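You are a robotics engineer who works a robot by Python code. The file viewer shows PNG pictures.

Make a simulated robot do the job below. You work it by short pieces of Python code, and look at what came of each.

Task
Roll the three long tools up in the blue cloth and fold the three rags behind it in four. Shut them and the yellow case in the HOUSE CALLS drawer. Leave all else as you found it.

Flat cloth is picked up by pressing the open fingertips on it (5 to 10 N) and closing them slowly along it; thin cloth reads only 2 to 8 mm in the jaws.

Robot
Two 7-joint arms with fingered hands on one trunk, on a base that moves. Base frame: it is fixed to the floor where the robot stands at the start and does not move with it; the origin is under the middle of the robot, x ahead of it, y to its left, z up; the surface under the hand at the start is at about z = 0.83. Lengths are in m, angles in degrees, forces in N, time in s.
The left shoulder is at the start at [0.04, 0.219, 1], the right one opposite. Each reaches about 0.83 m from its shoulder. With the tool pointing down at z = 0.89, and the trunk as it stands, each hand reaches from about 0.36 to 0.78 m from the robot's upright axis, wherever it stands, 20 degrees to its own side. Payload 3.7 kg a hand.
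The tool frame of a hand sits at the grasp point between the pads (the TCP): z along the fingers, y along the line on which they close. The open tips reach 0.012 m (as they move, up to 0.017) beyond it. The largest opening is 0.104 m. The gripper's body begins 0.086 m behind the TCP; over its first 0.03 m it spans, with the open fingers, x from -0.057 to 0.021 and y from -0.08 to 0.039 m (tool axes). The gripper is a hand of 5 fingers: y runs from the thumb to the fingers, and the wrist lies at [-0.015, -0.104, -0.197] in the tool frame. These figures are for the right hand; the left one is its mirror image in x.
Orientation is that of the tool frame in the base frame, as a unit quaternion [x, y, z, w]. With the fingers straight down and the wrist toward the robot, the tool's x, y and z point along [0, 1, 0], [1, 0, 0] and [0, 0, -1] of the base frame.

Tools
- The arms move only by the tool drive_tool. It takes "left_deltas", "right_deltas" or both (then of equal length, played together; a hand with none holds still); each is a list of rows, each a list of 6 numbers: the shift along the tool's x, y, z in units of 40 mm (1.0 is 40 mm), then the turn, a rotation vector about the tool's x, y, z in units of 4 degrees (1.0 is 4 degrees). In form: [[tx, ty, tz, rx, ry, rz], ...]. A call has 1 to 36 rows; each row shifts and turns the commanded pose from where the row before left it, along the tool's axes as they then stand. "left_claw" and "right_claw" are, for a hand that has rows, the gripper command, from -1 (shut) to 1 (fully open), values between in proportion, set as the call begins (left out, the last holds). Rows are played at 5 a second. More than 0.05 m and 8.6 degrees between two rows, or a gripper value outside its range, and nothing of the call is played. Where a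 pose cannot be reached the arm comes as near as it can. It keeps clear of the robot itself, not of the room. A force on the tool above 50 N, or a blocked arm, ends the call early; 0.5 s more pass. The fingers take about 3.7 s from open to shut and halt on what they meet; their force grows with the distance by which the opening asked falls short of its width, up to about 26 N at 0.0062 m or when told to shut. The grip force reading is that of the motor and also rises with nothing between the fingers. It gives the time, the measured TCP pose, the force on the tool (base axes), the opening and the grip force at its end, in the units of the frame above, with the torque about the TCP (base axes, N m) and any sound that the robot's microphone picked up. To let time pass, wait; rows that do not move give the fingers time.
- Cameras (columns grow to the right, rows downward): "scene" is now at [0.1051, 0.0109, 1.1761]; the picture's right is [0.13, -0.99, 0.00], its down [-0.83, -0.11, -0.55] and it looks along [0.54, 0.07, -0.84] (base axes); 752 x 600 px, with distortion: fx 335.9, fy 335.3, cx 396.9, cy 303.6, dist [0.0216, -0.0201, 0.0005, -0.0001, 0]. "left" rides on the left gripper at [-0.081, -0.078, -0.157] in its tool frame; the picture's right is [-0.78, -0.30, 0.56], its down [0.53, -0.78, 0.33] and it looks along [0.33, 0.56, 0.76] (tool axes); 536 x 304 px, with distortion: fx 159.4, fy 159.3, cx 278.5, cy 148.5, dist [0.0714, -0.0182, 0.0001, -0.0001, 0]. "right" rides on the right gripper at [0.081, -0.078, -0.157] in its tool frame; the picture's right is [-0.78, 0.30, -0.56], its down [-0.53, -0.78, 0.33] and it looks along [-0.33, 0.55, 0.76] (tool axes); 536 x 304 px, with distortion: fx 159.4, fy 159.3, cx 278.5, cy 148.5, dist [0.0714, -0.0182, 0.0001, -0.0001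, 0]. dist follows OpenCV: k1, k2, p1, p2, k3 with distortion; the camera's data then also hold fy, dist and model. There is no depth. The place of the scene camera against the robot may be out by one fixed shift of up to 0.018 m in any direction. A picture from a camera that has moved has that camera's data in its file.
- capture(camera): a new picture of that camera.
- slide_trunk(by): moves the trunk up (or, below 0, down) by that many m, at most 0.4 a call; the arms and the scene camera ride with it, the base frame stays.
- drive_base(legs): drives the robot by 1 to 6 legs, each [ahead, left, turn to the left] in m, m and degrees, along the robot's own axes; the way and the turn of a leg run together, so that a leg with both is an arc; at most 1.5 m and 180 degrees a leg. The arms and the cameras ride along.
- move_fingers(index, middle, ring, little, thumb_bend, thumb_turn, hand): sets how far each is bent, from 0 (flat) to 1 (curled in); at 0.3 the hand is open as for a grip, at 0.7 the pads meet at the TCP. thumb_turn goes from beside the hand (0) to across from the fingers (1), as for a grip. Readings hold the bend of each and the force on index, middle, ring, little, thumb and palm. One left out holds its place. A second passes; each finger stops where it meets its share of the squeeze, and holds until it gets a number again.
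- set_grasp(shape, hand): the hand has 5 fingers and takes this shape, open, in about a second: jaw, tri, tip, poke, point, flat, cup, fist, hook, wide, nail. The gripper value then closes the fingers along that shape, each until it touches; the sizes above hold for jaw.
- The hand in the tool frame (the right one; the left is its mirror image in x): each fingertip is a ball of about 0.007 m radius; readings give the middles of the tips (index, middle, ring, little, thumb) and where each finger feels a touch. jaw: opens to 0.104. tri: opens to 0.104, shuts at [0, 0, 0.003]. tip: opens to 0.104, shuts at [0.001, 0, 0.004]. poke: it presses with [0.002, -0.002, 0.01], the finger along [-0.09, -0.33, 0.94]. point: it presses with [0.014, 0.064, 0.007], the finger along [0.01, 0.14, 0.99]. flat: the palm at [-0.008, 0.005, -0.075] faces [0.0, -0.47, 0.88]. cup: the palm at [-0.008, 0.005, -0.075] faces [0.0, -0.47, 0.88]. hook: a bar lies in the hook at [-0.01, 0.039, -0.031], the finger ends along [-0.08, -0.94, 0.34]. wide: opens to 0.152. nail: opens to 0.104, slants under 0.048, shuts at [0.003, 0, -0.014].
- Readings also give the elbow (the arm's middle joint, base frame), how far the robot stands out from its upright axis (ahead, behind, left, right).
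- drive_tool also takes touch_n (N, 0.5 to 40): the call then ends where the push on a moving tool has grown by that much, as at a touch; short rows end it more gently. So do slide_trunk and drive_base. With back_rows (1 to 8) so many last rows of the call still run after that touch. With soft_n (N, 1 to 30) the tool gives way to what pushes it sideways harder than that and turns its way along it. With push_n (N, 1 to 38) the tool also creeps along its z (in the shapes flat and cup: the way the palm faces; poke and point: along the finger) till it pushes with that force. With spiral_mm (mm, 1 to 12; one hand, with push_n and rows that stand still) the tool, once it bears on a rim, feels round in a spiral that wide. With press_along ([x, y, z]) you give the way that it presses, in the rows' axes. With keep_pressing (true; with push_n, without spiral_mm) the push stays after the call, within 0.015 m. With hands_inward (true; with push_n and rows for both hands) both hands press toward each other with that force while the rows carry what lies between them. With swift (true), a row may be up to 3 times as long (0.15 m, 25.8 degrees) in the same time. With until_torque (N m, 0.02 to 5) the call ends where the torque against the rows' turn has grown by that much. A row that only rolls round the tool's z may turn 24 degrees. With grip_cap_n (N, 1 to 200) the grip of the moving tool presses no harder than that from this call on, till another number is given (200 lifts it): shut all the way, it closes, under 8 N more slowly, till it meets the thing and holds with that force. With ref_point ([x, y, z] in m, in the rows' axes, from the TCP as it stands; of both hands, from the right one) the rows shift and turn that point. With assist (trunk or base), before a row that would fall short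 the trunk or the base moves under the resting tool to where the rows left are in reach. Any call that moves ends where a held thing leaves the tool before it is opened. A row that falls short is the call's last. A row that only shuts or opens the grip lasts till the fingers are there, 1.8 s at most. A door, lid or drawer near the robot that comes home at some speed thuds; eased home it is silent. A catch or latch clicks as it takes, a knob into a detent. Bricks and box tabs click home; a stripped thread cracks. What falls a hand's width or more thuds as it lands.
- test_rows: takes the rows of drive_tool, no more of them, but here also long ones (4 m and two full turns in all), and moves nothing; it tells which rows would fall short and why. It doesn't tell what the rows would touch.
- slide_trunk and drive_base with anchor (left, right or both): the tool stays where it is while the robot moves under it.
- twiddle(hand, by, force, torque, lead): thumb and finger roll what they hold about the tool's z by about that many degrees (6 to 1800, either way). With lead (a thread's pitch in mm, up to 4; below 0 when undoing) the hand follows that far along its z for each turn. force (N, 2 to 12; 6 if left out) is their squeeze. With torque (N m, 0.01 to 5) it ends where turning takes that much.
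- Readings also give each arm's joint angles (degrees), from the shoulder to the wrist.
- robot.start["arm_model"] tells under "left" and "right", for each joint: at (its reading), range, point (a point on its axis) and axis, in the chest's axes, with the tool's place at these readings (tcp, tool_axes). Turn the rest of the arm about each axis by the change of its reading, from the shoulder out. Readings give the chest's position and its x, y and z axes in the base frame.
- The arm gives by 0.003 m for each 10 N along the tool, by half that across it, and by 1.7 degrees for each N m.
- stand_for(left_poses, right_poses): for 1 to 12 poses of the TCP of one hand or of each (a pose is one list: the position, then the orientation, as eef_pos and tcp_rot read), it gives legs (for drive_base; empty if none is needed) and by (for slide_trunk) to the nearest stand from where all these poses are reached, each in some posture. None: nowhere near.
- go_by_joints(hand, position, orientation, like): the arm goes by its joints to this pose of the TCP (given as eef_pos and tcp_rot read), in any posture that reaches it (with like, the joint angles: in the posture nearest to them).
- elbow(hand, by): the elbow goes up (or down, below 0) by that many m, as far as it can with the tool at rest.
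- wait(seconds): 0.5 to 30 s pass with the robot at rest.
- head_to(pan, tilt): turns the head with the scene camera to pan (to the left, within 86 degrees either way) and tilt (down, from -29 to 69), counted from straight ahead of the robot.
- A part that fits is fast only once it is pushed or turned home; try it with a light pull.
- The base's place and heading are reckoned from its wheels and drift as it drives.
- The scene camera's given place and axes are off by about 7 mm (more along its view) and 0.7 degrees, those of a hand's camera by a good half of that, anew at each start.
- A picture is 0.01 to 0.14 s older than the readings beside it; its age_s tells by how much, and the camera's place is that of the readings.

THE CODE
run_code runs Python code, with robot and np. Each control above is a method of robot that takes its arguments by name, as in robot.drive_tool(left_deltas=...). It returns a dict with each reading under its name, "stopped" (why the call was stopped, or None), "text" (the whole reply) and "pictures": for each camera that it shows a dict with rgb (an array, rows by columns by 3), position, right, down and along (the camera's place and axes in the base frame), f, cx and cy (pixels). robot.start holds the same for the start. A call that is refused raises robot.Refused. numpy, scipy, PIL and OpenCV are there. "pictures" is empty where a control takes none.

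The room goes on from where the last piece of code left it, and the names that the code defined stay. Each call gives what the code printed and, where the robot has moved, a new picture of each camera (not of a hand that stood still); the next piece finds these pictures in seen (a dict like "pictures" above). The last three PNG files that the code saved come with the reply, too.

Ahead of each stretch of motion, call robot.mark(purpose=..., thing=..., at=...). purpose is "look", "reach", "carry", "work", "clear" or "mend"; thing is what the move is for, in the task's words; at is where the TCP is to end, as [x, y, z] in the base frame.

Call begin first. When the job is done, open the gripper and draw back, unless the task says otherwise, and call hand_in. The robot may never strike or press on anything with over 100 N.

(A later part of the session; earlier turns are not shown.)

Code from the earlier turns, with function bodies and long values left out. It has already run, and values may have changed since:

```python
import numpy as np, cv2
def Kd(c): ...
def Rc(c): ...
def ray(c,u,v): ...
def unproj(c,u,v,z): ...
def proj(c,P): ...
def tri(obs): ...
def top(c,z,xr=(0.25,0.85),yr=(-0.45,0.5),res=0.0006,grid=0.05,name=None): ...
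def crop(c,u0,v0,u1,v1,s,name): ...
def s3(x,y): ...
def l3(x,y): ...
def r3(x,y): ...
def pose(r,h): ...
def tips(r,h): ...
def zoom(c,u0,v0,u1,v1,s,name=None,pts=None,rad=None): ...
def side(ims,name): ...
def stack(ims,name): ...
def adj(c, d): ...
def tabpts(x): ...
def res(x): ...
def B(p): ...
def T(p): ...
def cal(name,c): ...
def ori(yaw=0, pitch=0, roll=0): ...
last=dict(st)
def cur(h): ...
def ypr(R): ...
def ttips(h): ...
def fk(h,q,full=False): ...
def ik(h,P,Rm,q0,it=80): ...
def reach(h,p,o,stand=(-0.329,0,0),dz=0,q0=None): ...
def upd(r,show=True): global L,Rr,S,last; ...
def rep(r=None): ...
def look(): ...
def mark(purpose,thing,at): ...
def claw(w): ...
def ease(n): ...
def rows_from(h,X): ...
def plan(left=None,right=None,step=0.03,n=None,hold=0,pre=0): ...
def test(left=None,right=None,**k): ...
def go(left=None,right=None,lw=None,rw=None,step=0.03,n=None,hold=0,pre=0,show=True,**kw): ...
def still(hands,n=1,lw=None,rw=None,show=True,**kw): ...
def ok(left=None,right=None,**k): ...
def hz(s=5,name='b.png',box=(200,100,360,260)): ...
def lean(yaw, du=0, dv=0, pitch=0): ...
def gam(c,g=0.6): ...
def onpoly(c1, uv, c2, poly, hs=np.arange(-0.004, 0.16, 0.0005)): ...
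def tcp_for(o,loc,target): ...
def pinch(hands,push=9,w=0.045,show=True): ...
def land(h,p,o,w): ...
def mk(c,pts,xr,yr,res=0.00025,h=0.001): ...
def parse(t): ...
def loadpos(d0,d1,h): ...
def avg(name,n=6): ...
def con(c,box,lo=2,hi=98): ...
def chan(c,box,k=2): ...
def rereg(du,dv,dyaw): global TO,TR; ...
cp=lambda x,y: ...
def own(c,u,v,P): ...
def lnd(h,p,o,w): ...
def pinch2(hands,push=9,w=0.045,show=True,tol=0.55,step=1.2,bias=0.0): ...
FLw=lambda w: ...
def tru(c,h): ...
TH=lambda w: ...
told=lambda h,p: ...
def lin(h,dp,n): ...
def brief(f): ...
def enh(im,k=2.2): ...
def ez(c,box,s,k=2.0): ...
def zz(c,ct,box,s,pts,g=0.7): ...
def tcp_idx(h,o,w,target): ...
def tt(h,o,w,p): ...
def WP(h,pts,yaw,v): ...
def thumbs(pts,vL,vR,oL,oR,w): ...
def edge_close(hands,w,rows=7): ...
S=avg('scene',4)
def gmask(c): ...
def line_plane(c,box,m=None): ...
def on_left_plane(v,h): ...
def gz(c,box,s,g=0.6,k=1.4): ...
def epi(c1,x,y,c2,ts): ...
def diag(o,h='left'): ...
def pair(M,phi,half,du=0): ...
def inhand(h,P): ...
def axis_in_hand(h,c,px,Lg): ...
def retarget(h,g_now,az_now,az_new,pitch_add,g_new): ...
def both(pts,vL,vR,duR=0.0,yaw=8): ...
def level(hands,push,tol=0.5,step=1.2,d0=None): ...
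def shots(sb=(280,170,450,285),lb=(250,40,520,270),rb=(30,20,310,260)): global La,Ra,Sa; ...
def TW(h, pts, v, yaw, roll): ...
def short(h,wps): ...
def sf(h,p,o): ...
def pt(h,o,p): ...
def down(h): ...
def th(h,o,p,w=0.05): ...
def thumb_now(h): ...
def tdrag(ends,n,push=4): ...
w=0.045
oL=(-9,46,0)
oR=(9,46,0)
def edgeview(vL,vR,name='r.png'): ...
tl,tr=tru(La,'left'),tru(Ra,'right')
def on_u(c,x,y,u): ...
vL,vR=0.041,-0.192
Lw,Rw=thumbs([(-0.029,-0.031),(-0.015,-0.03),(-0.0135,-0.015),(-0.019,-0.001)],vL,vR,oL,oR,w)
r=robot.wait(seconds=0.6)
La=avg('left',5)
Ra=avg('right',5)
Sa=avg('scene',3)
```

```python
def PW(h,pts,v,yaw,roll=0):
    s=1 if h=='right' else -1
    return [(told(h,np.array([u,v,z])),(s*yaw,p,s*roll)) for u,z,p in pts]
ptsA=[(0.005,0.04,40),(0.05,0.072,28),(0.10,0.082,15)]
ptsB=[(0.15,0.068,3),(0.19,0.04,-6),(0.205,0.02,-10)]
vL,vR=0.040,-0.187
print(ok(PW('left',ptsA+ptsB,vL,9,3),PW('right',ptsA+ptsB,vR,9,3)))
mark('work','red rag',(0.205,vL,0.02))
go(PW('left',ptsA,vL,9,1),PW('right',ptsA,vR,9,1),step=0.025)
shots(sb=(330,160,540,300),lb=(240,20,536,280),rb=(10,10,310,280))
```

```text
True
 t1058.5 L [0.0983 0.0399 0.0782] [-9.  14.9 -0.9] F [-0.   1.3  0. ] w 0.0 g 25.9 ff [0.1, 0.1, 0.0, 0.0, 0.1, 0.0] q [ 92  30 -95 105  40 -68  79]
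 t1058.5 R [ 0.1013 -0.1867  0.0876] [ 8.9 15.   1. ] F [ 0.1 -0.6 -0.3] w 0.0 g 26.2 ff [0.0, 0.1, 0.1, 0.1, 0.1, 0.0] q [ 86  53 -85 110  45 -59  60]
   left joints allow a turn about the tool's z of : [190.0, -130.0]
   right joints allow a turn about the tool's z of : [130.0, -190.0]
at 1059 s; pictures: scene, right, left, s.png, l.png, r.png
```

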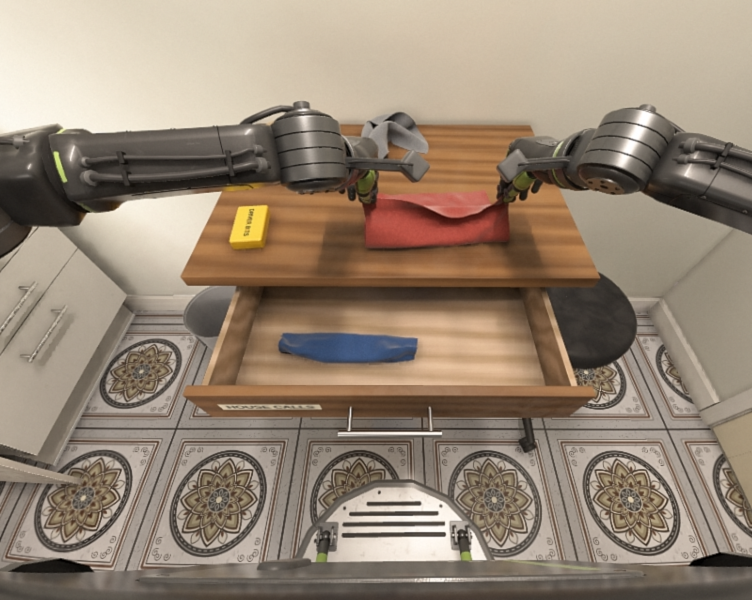

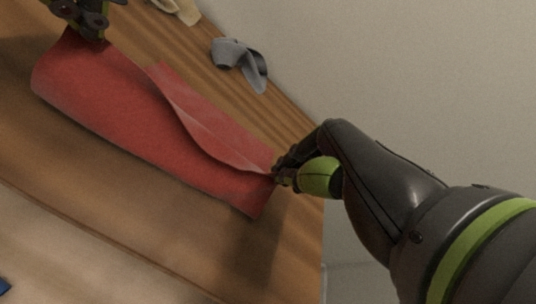

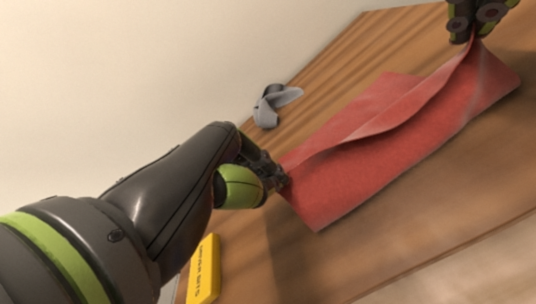

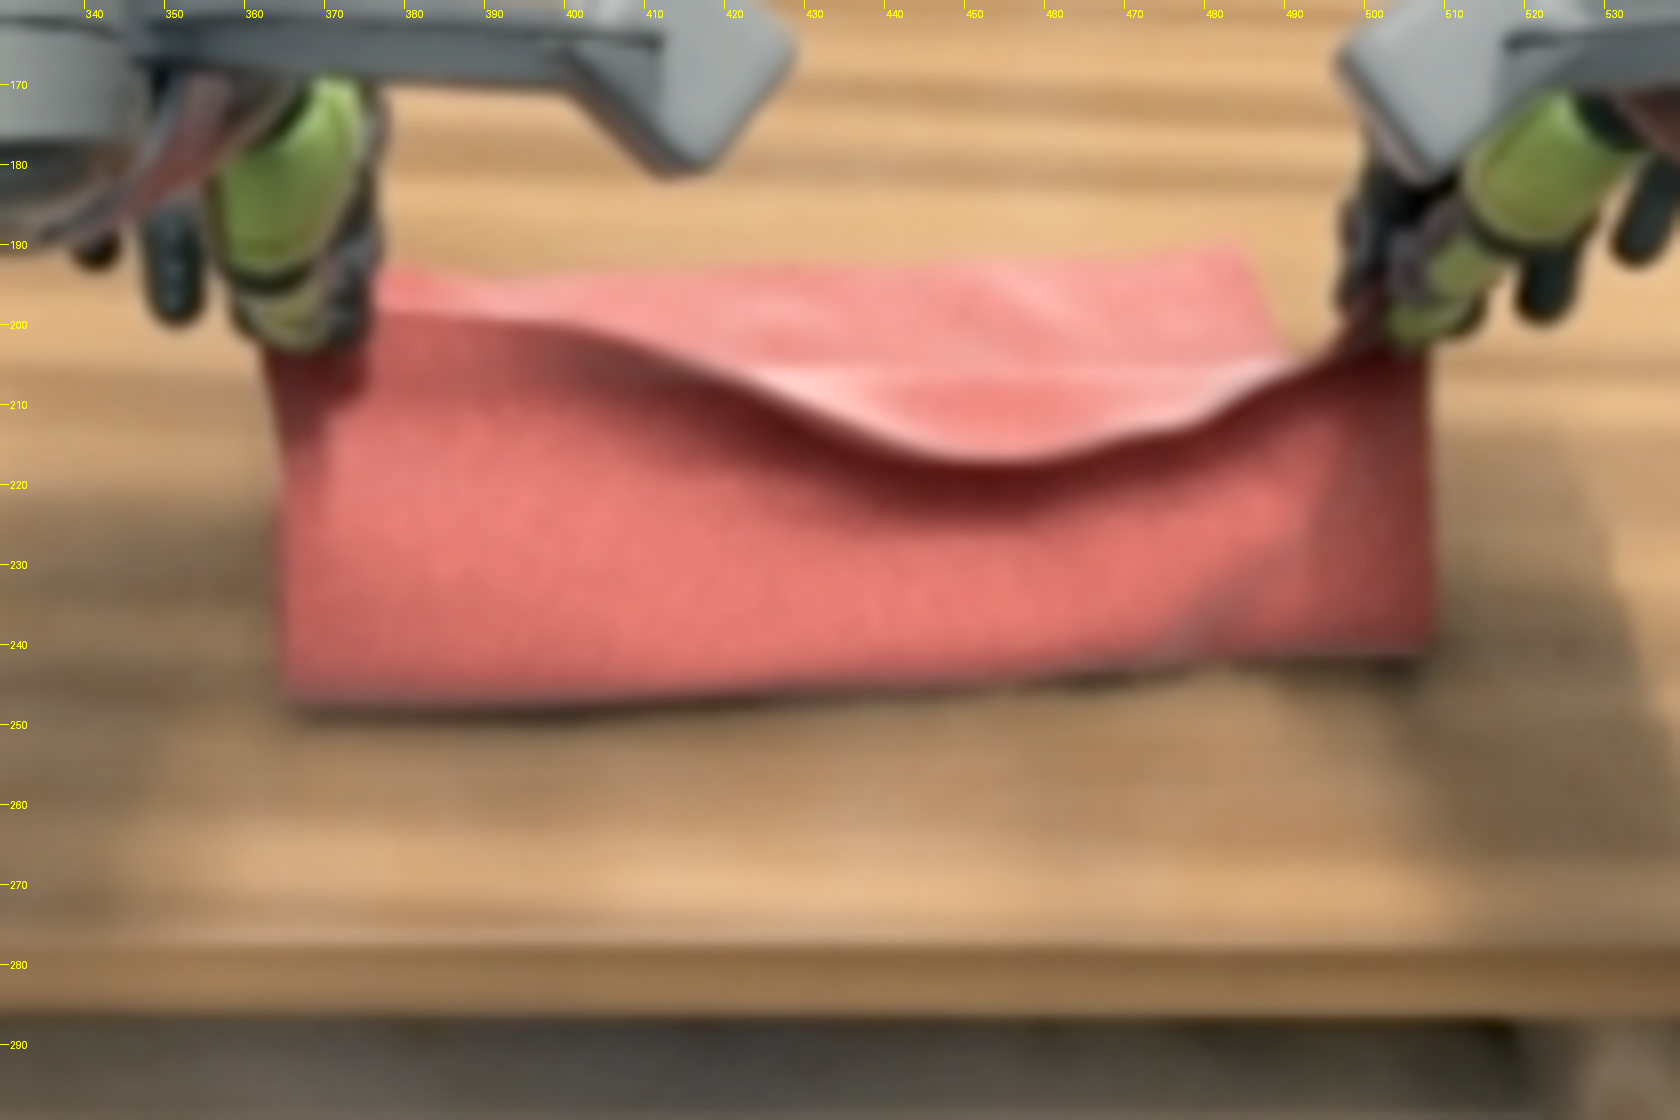

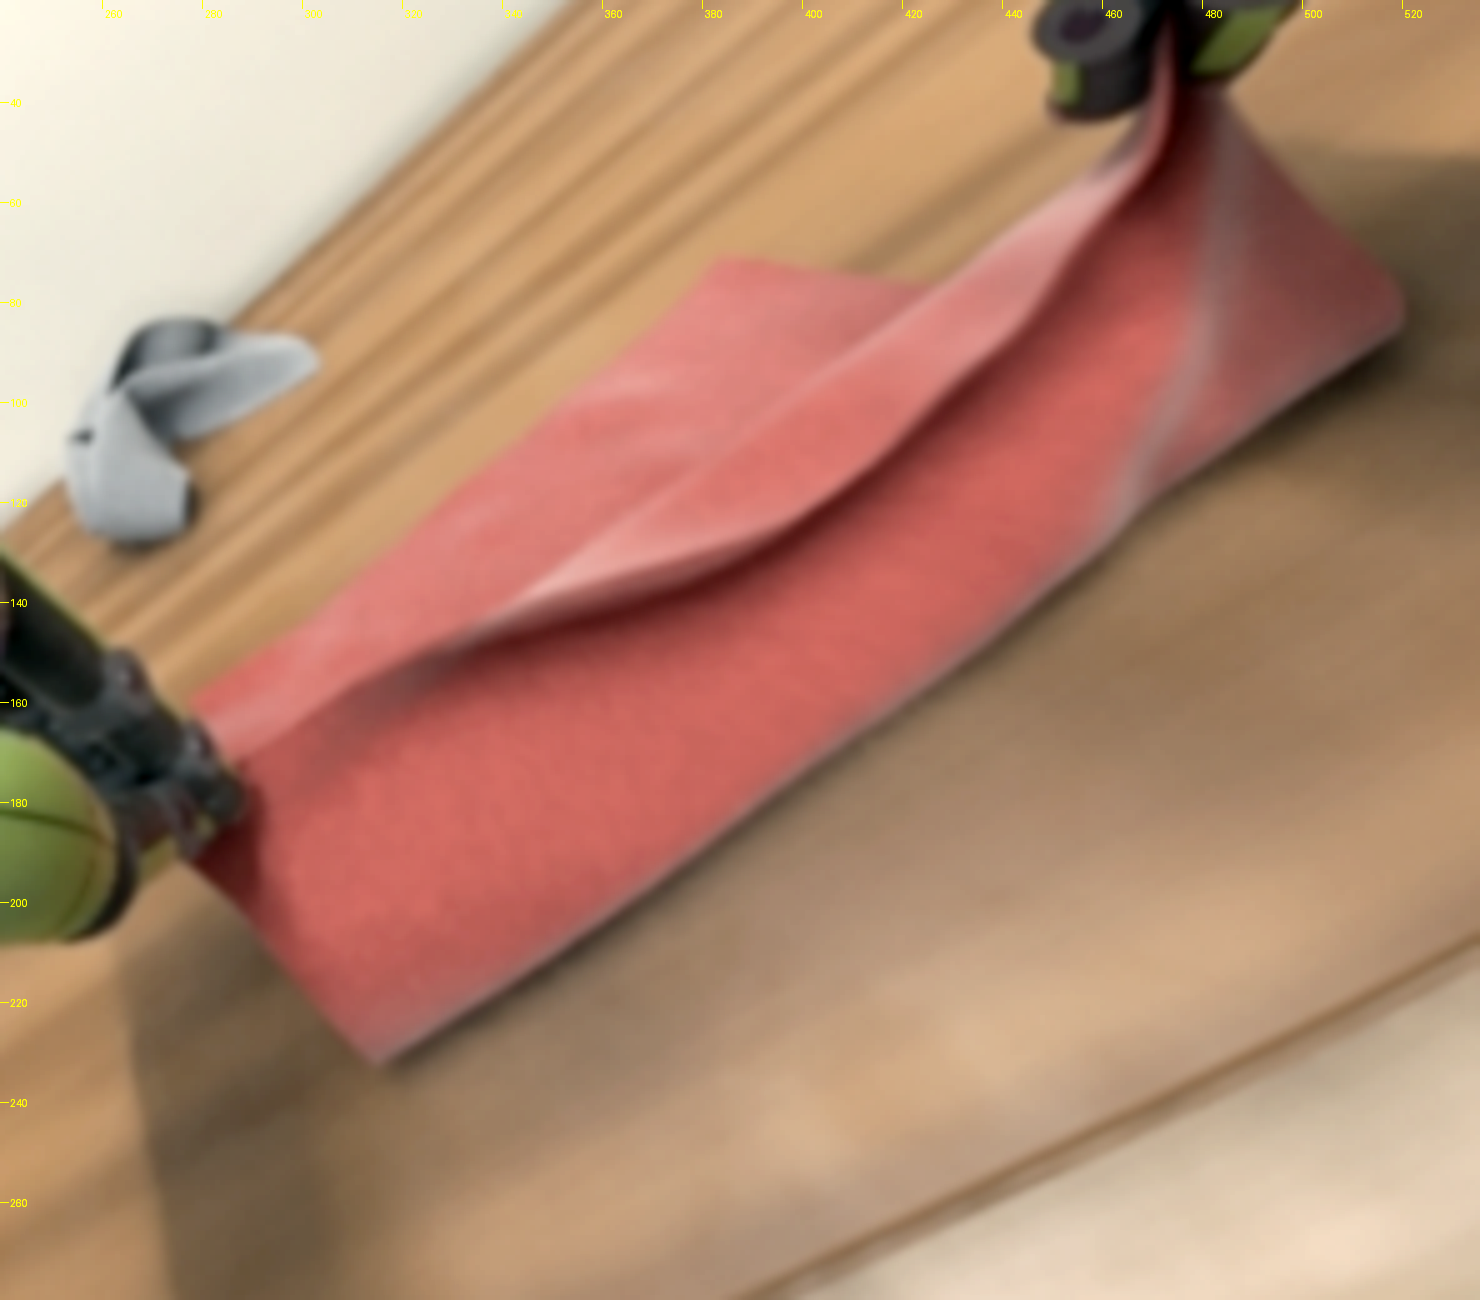

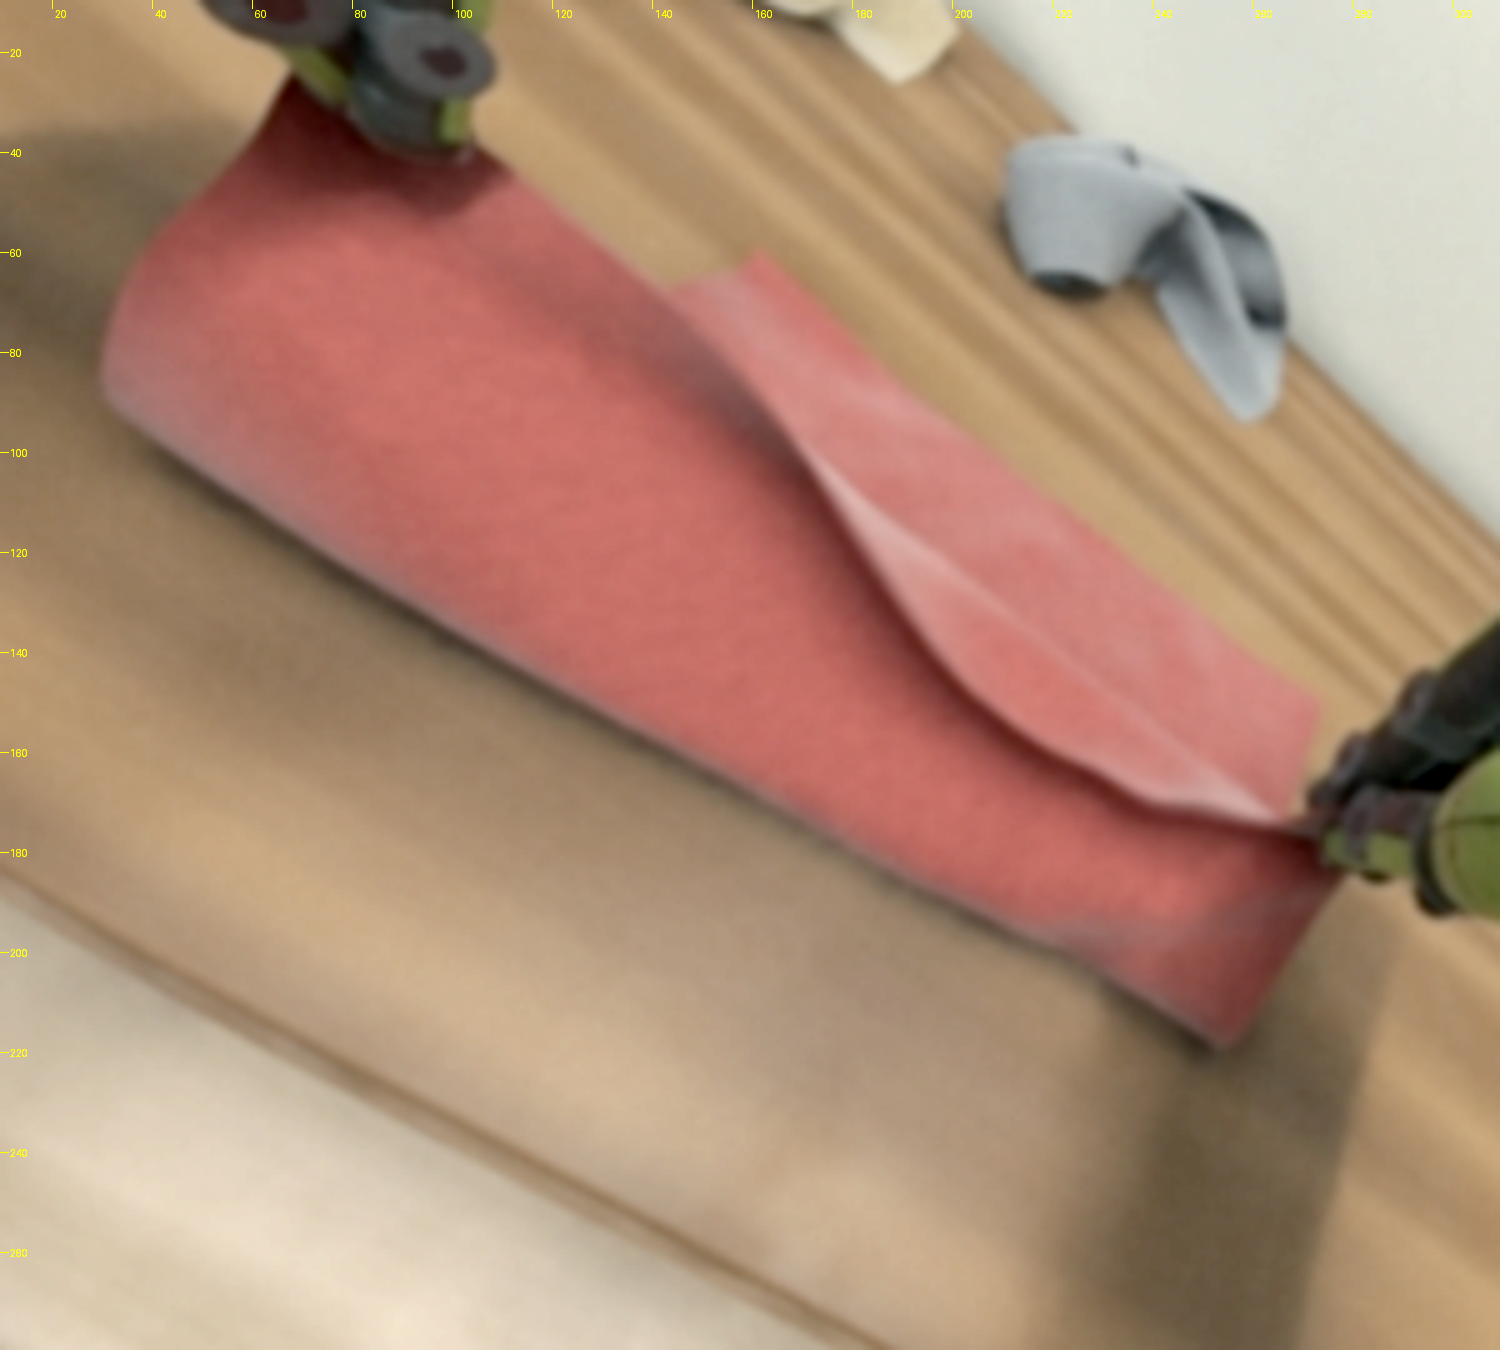

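```python
def PV(h,pts,yaw,roll=0):
    s=1 if h=='right' else -1
    return [(told(h,np.array([u,v,z])),(s*yaw,p,s*roll)) for u,v,z,p in pts]
Lw=PV('left',[(0.15,0.043,0.07,3),(0.192,0.046,0.043,-6),(0.208,0.047,0.02,-11)],9,3)
Rw=PV('right',[(0.15,-0.187,0.07,3),(0.192,-0.185,0.043,-6),(0.21,-0.184,0.02,-11)],9,3)
if ok(Lw,Rw): go(Lw,Rw,step=0.022)
shots(sb=(330,160,540,300),lb=(240,20,536,280),rb=(10,10,310,280))
```

```text
t1064.3 L [0.2063 0.0467 0.0157] [ -9.1 -11.   -2.9] F [-0.2  0.9  0.1] w 0.0 g 26.0 ff [0.0, 0.0, 0.2, 0.1, 0.0, 0.0] q [ 87   5 -90  38  79 -63  27]
 t1064.3 R [ 0.2126 -0.1845  0.0249] [  8.6 -11.2   3. ] F [-0.3 -0.8  1.1] w 0.0 g 25.9 ff [0.1, 0.0, 0.1, 0.0, 0.0, 0.1] q [ 87  21 -85  44  82 -64  16]
   left joints allow a turn about the tool's z of : [20.0, -30.0]
   right joints allow a turn about the tool's z of : [50.0, -20.0]
at 1064 s; pictures: scene, right, left, s.png, l.png, r.png
```

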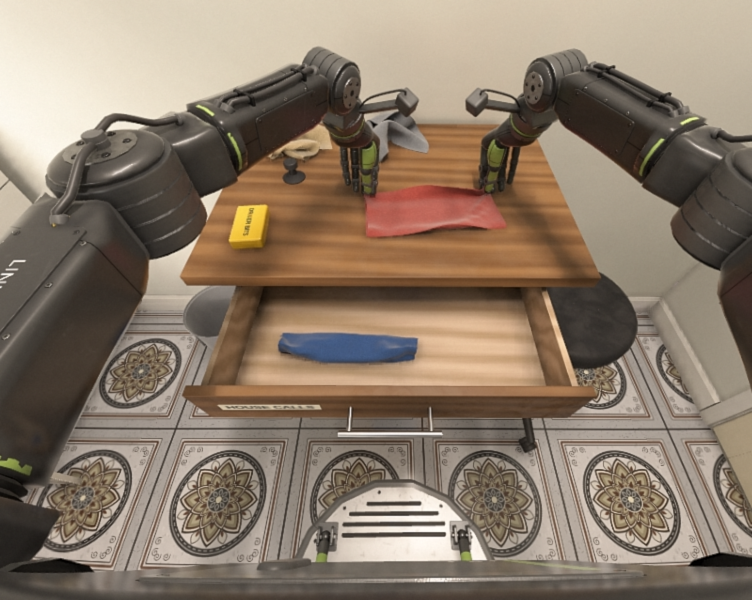

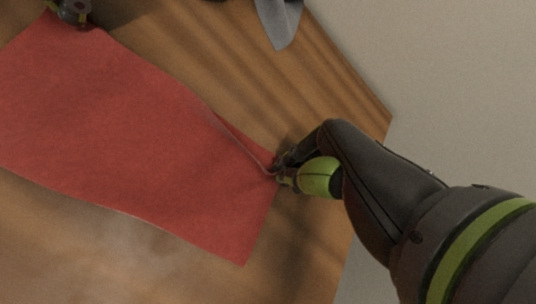

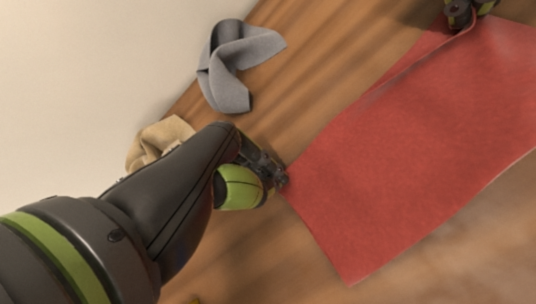

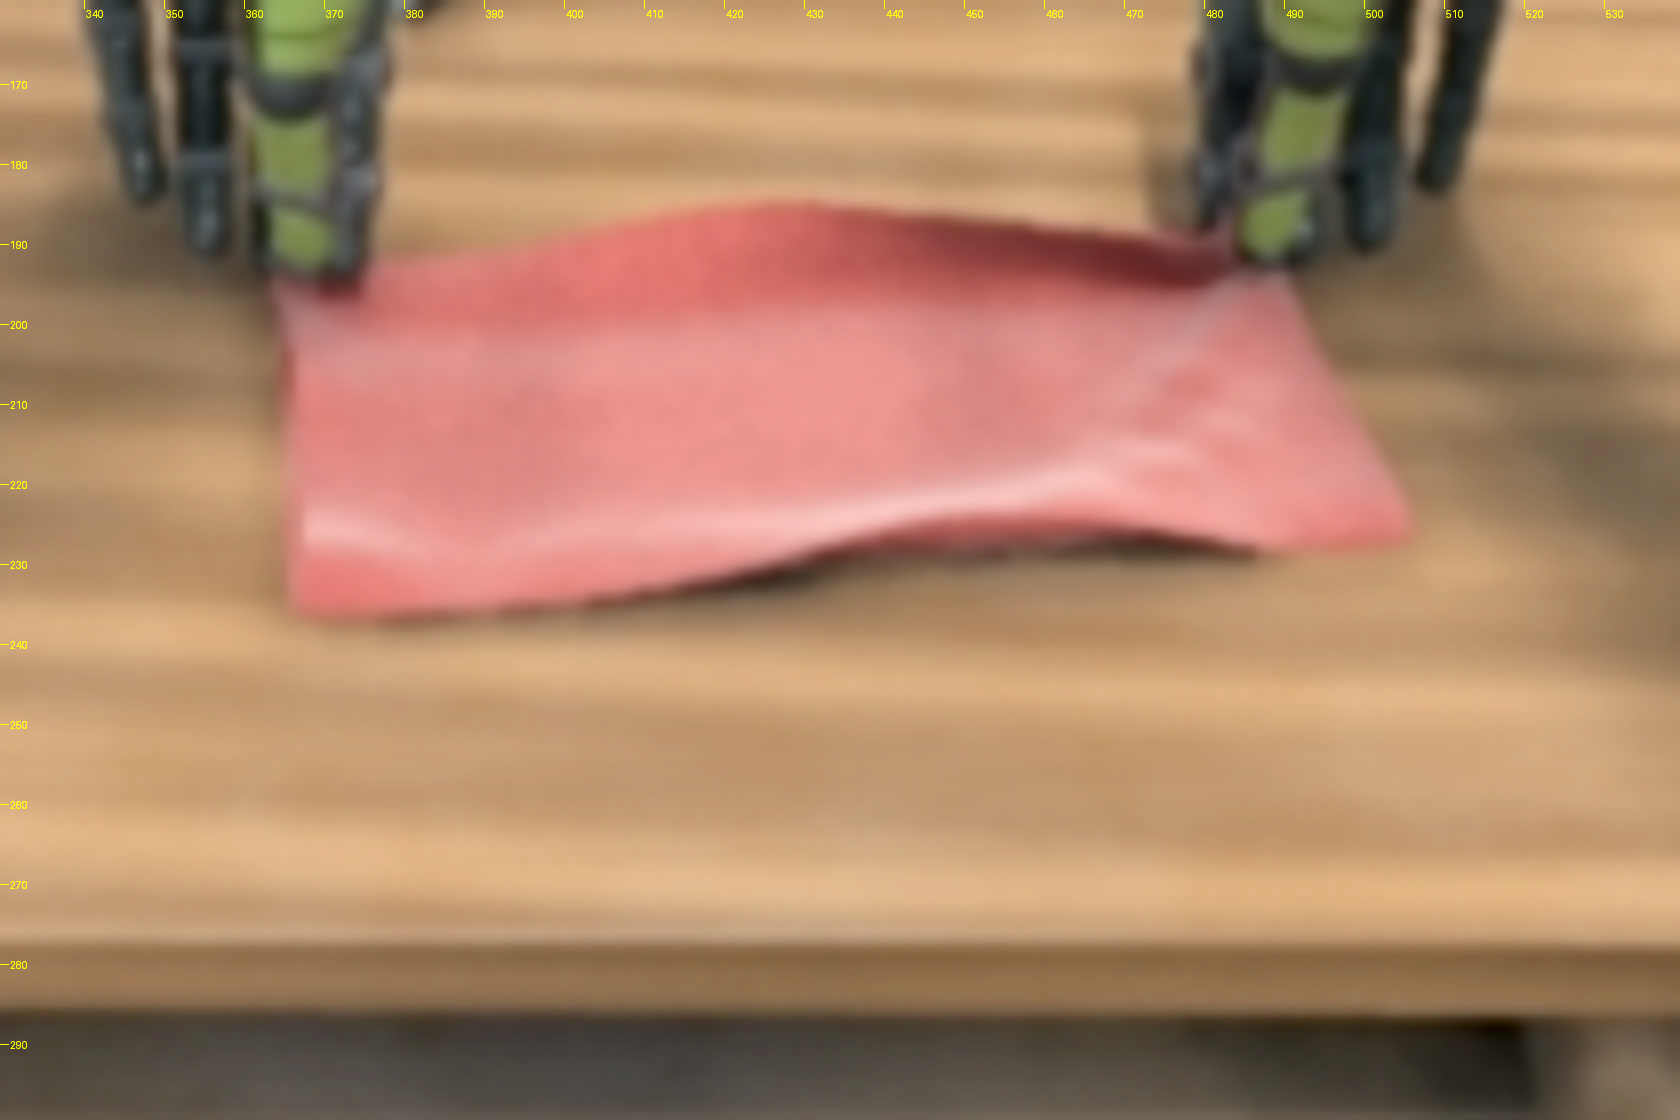

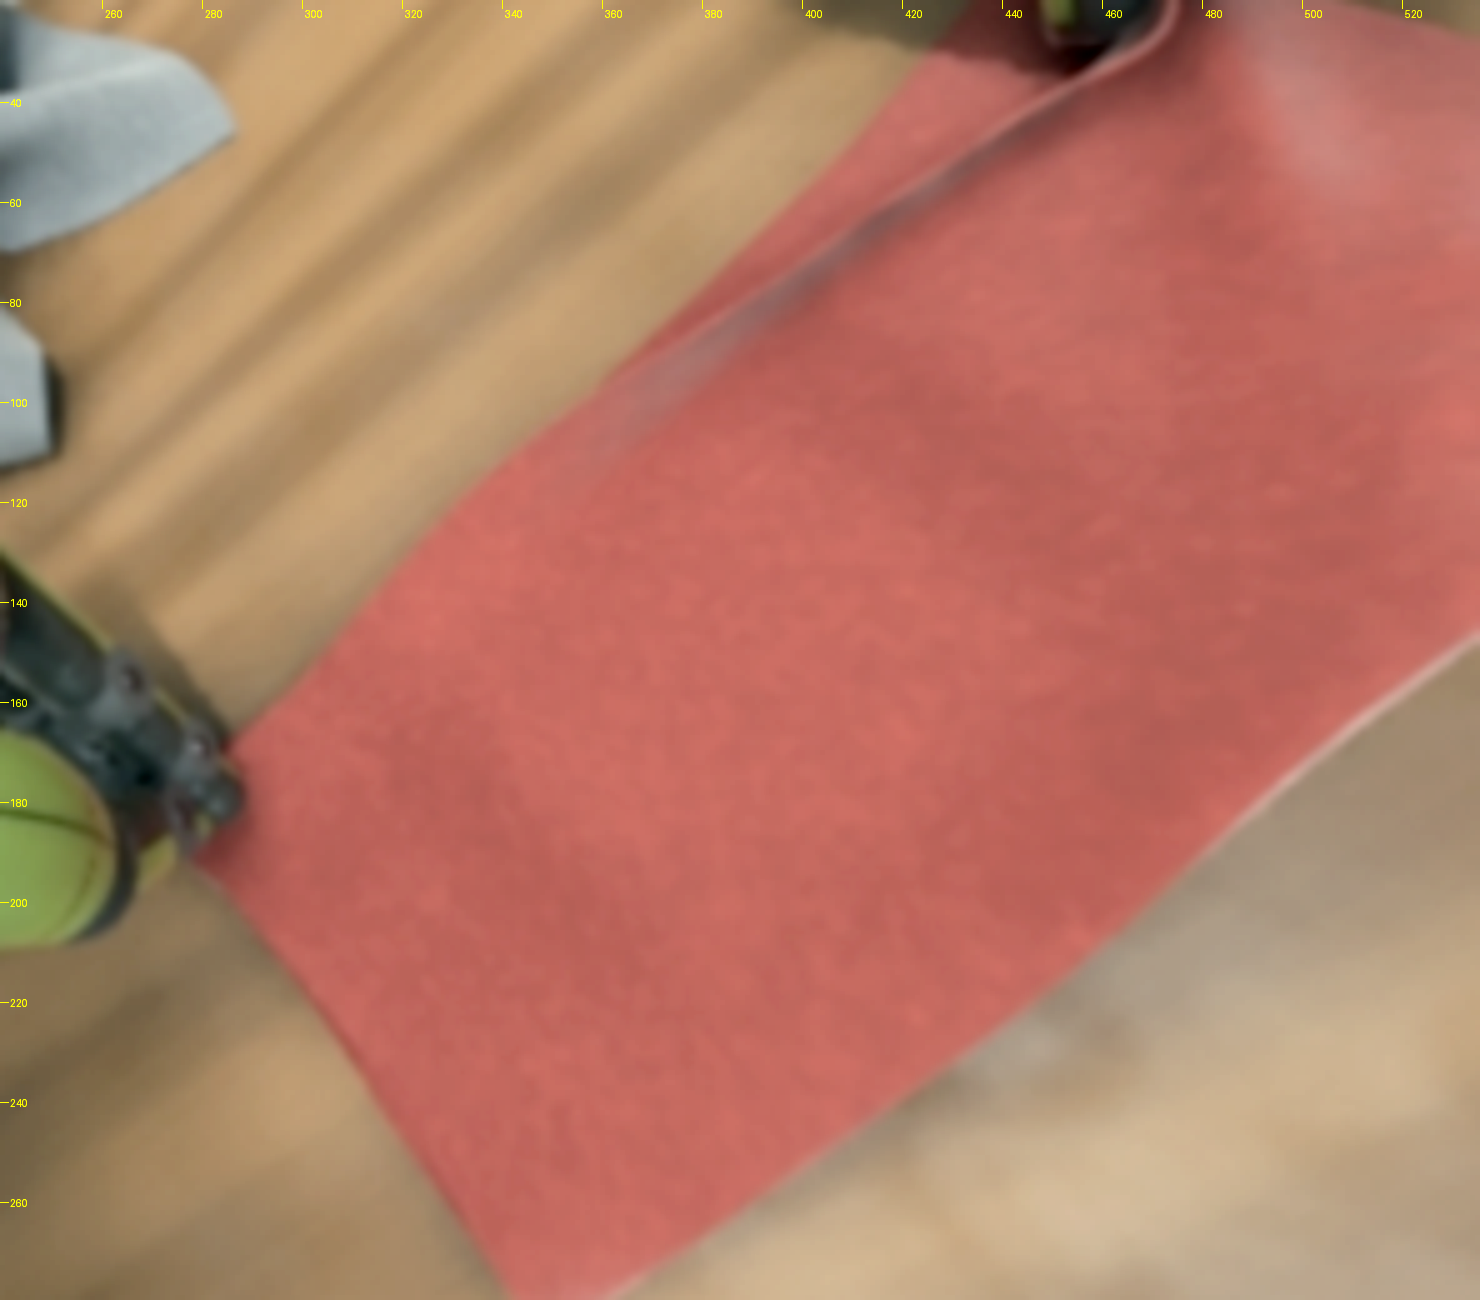

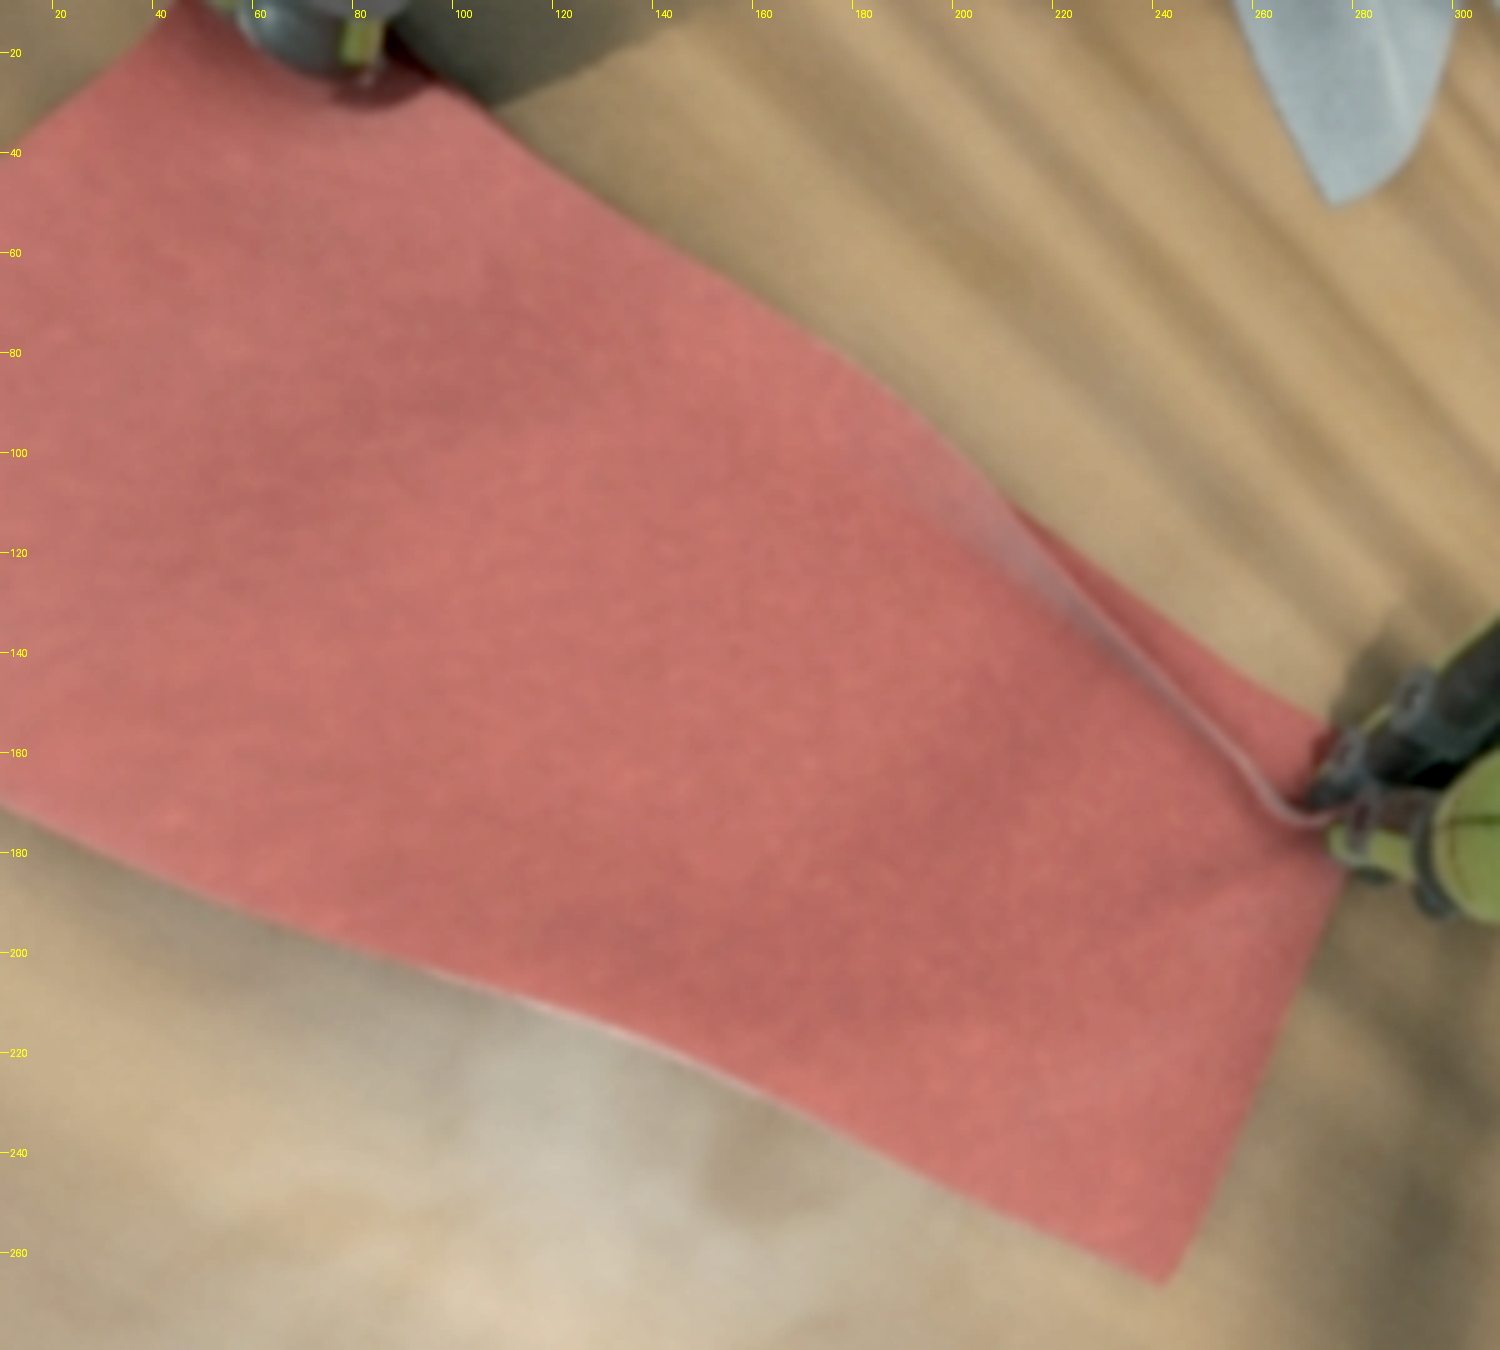

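```python
mark('clear','red rag',(0.19,0.05,0.06))
still(['left','right'],n=4,lw=0.028,rw=0.028,show=False)
Lw=PV('left',[(0.212,0.049,0.042,-7),(0.185,0.05,0.07,14)],9,2)
Rw=PV('right',[(0.214,-0.186,0.042,-7),(0.185,-0.188,0.07,14)],9,2)
if ok(Lw,Rw): go(Lw,Rw,lw=0.05,rw=0.05,step=0.025)
shots(sb=(330,160,540,300),lb=(240,20,536,280),rb=(10,10,310,280))
tl,tr=tru(La,'left'),tru(Ra,'right')
side([top(gam(c,0.8),0.005,(0.06,0.28),(-0.24,0.1),res=0.0004,grid=0.05) for c in (tl,tr)],'s.png')
```

```text
t1069.2 L [0.1824 0.0504 0.0666] [-9.  13.7 -2.2] F [-0.2  1.3 -0.1] w 0.0494 g 0.1 ff [0.0, 0.0, 0.1, 0.1, 0.1, 0.0] q [ 91  25 -96  83  47 -54  67]
 t1069.2 R [ 0.1863 -0.1879  0.0752] [ 9.1 14.1  2.1] F [ 0.  -0.8 -0.2] w 0.0494 g 0.0 ff [0.0, 0.0, 0.0, 0.0, 0.0, 0.0] q [ 86  43 -87  87  53 -49  48]
   left joints allow a turn about the tool's z of : [30.0, -100.0]
   right joints allow a turn about the tool's z of : [120.0, -90.0]
at 1069 s; pictures: scene, right, left, l.png, r.png, s.png
```

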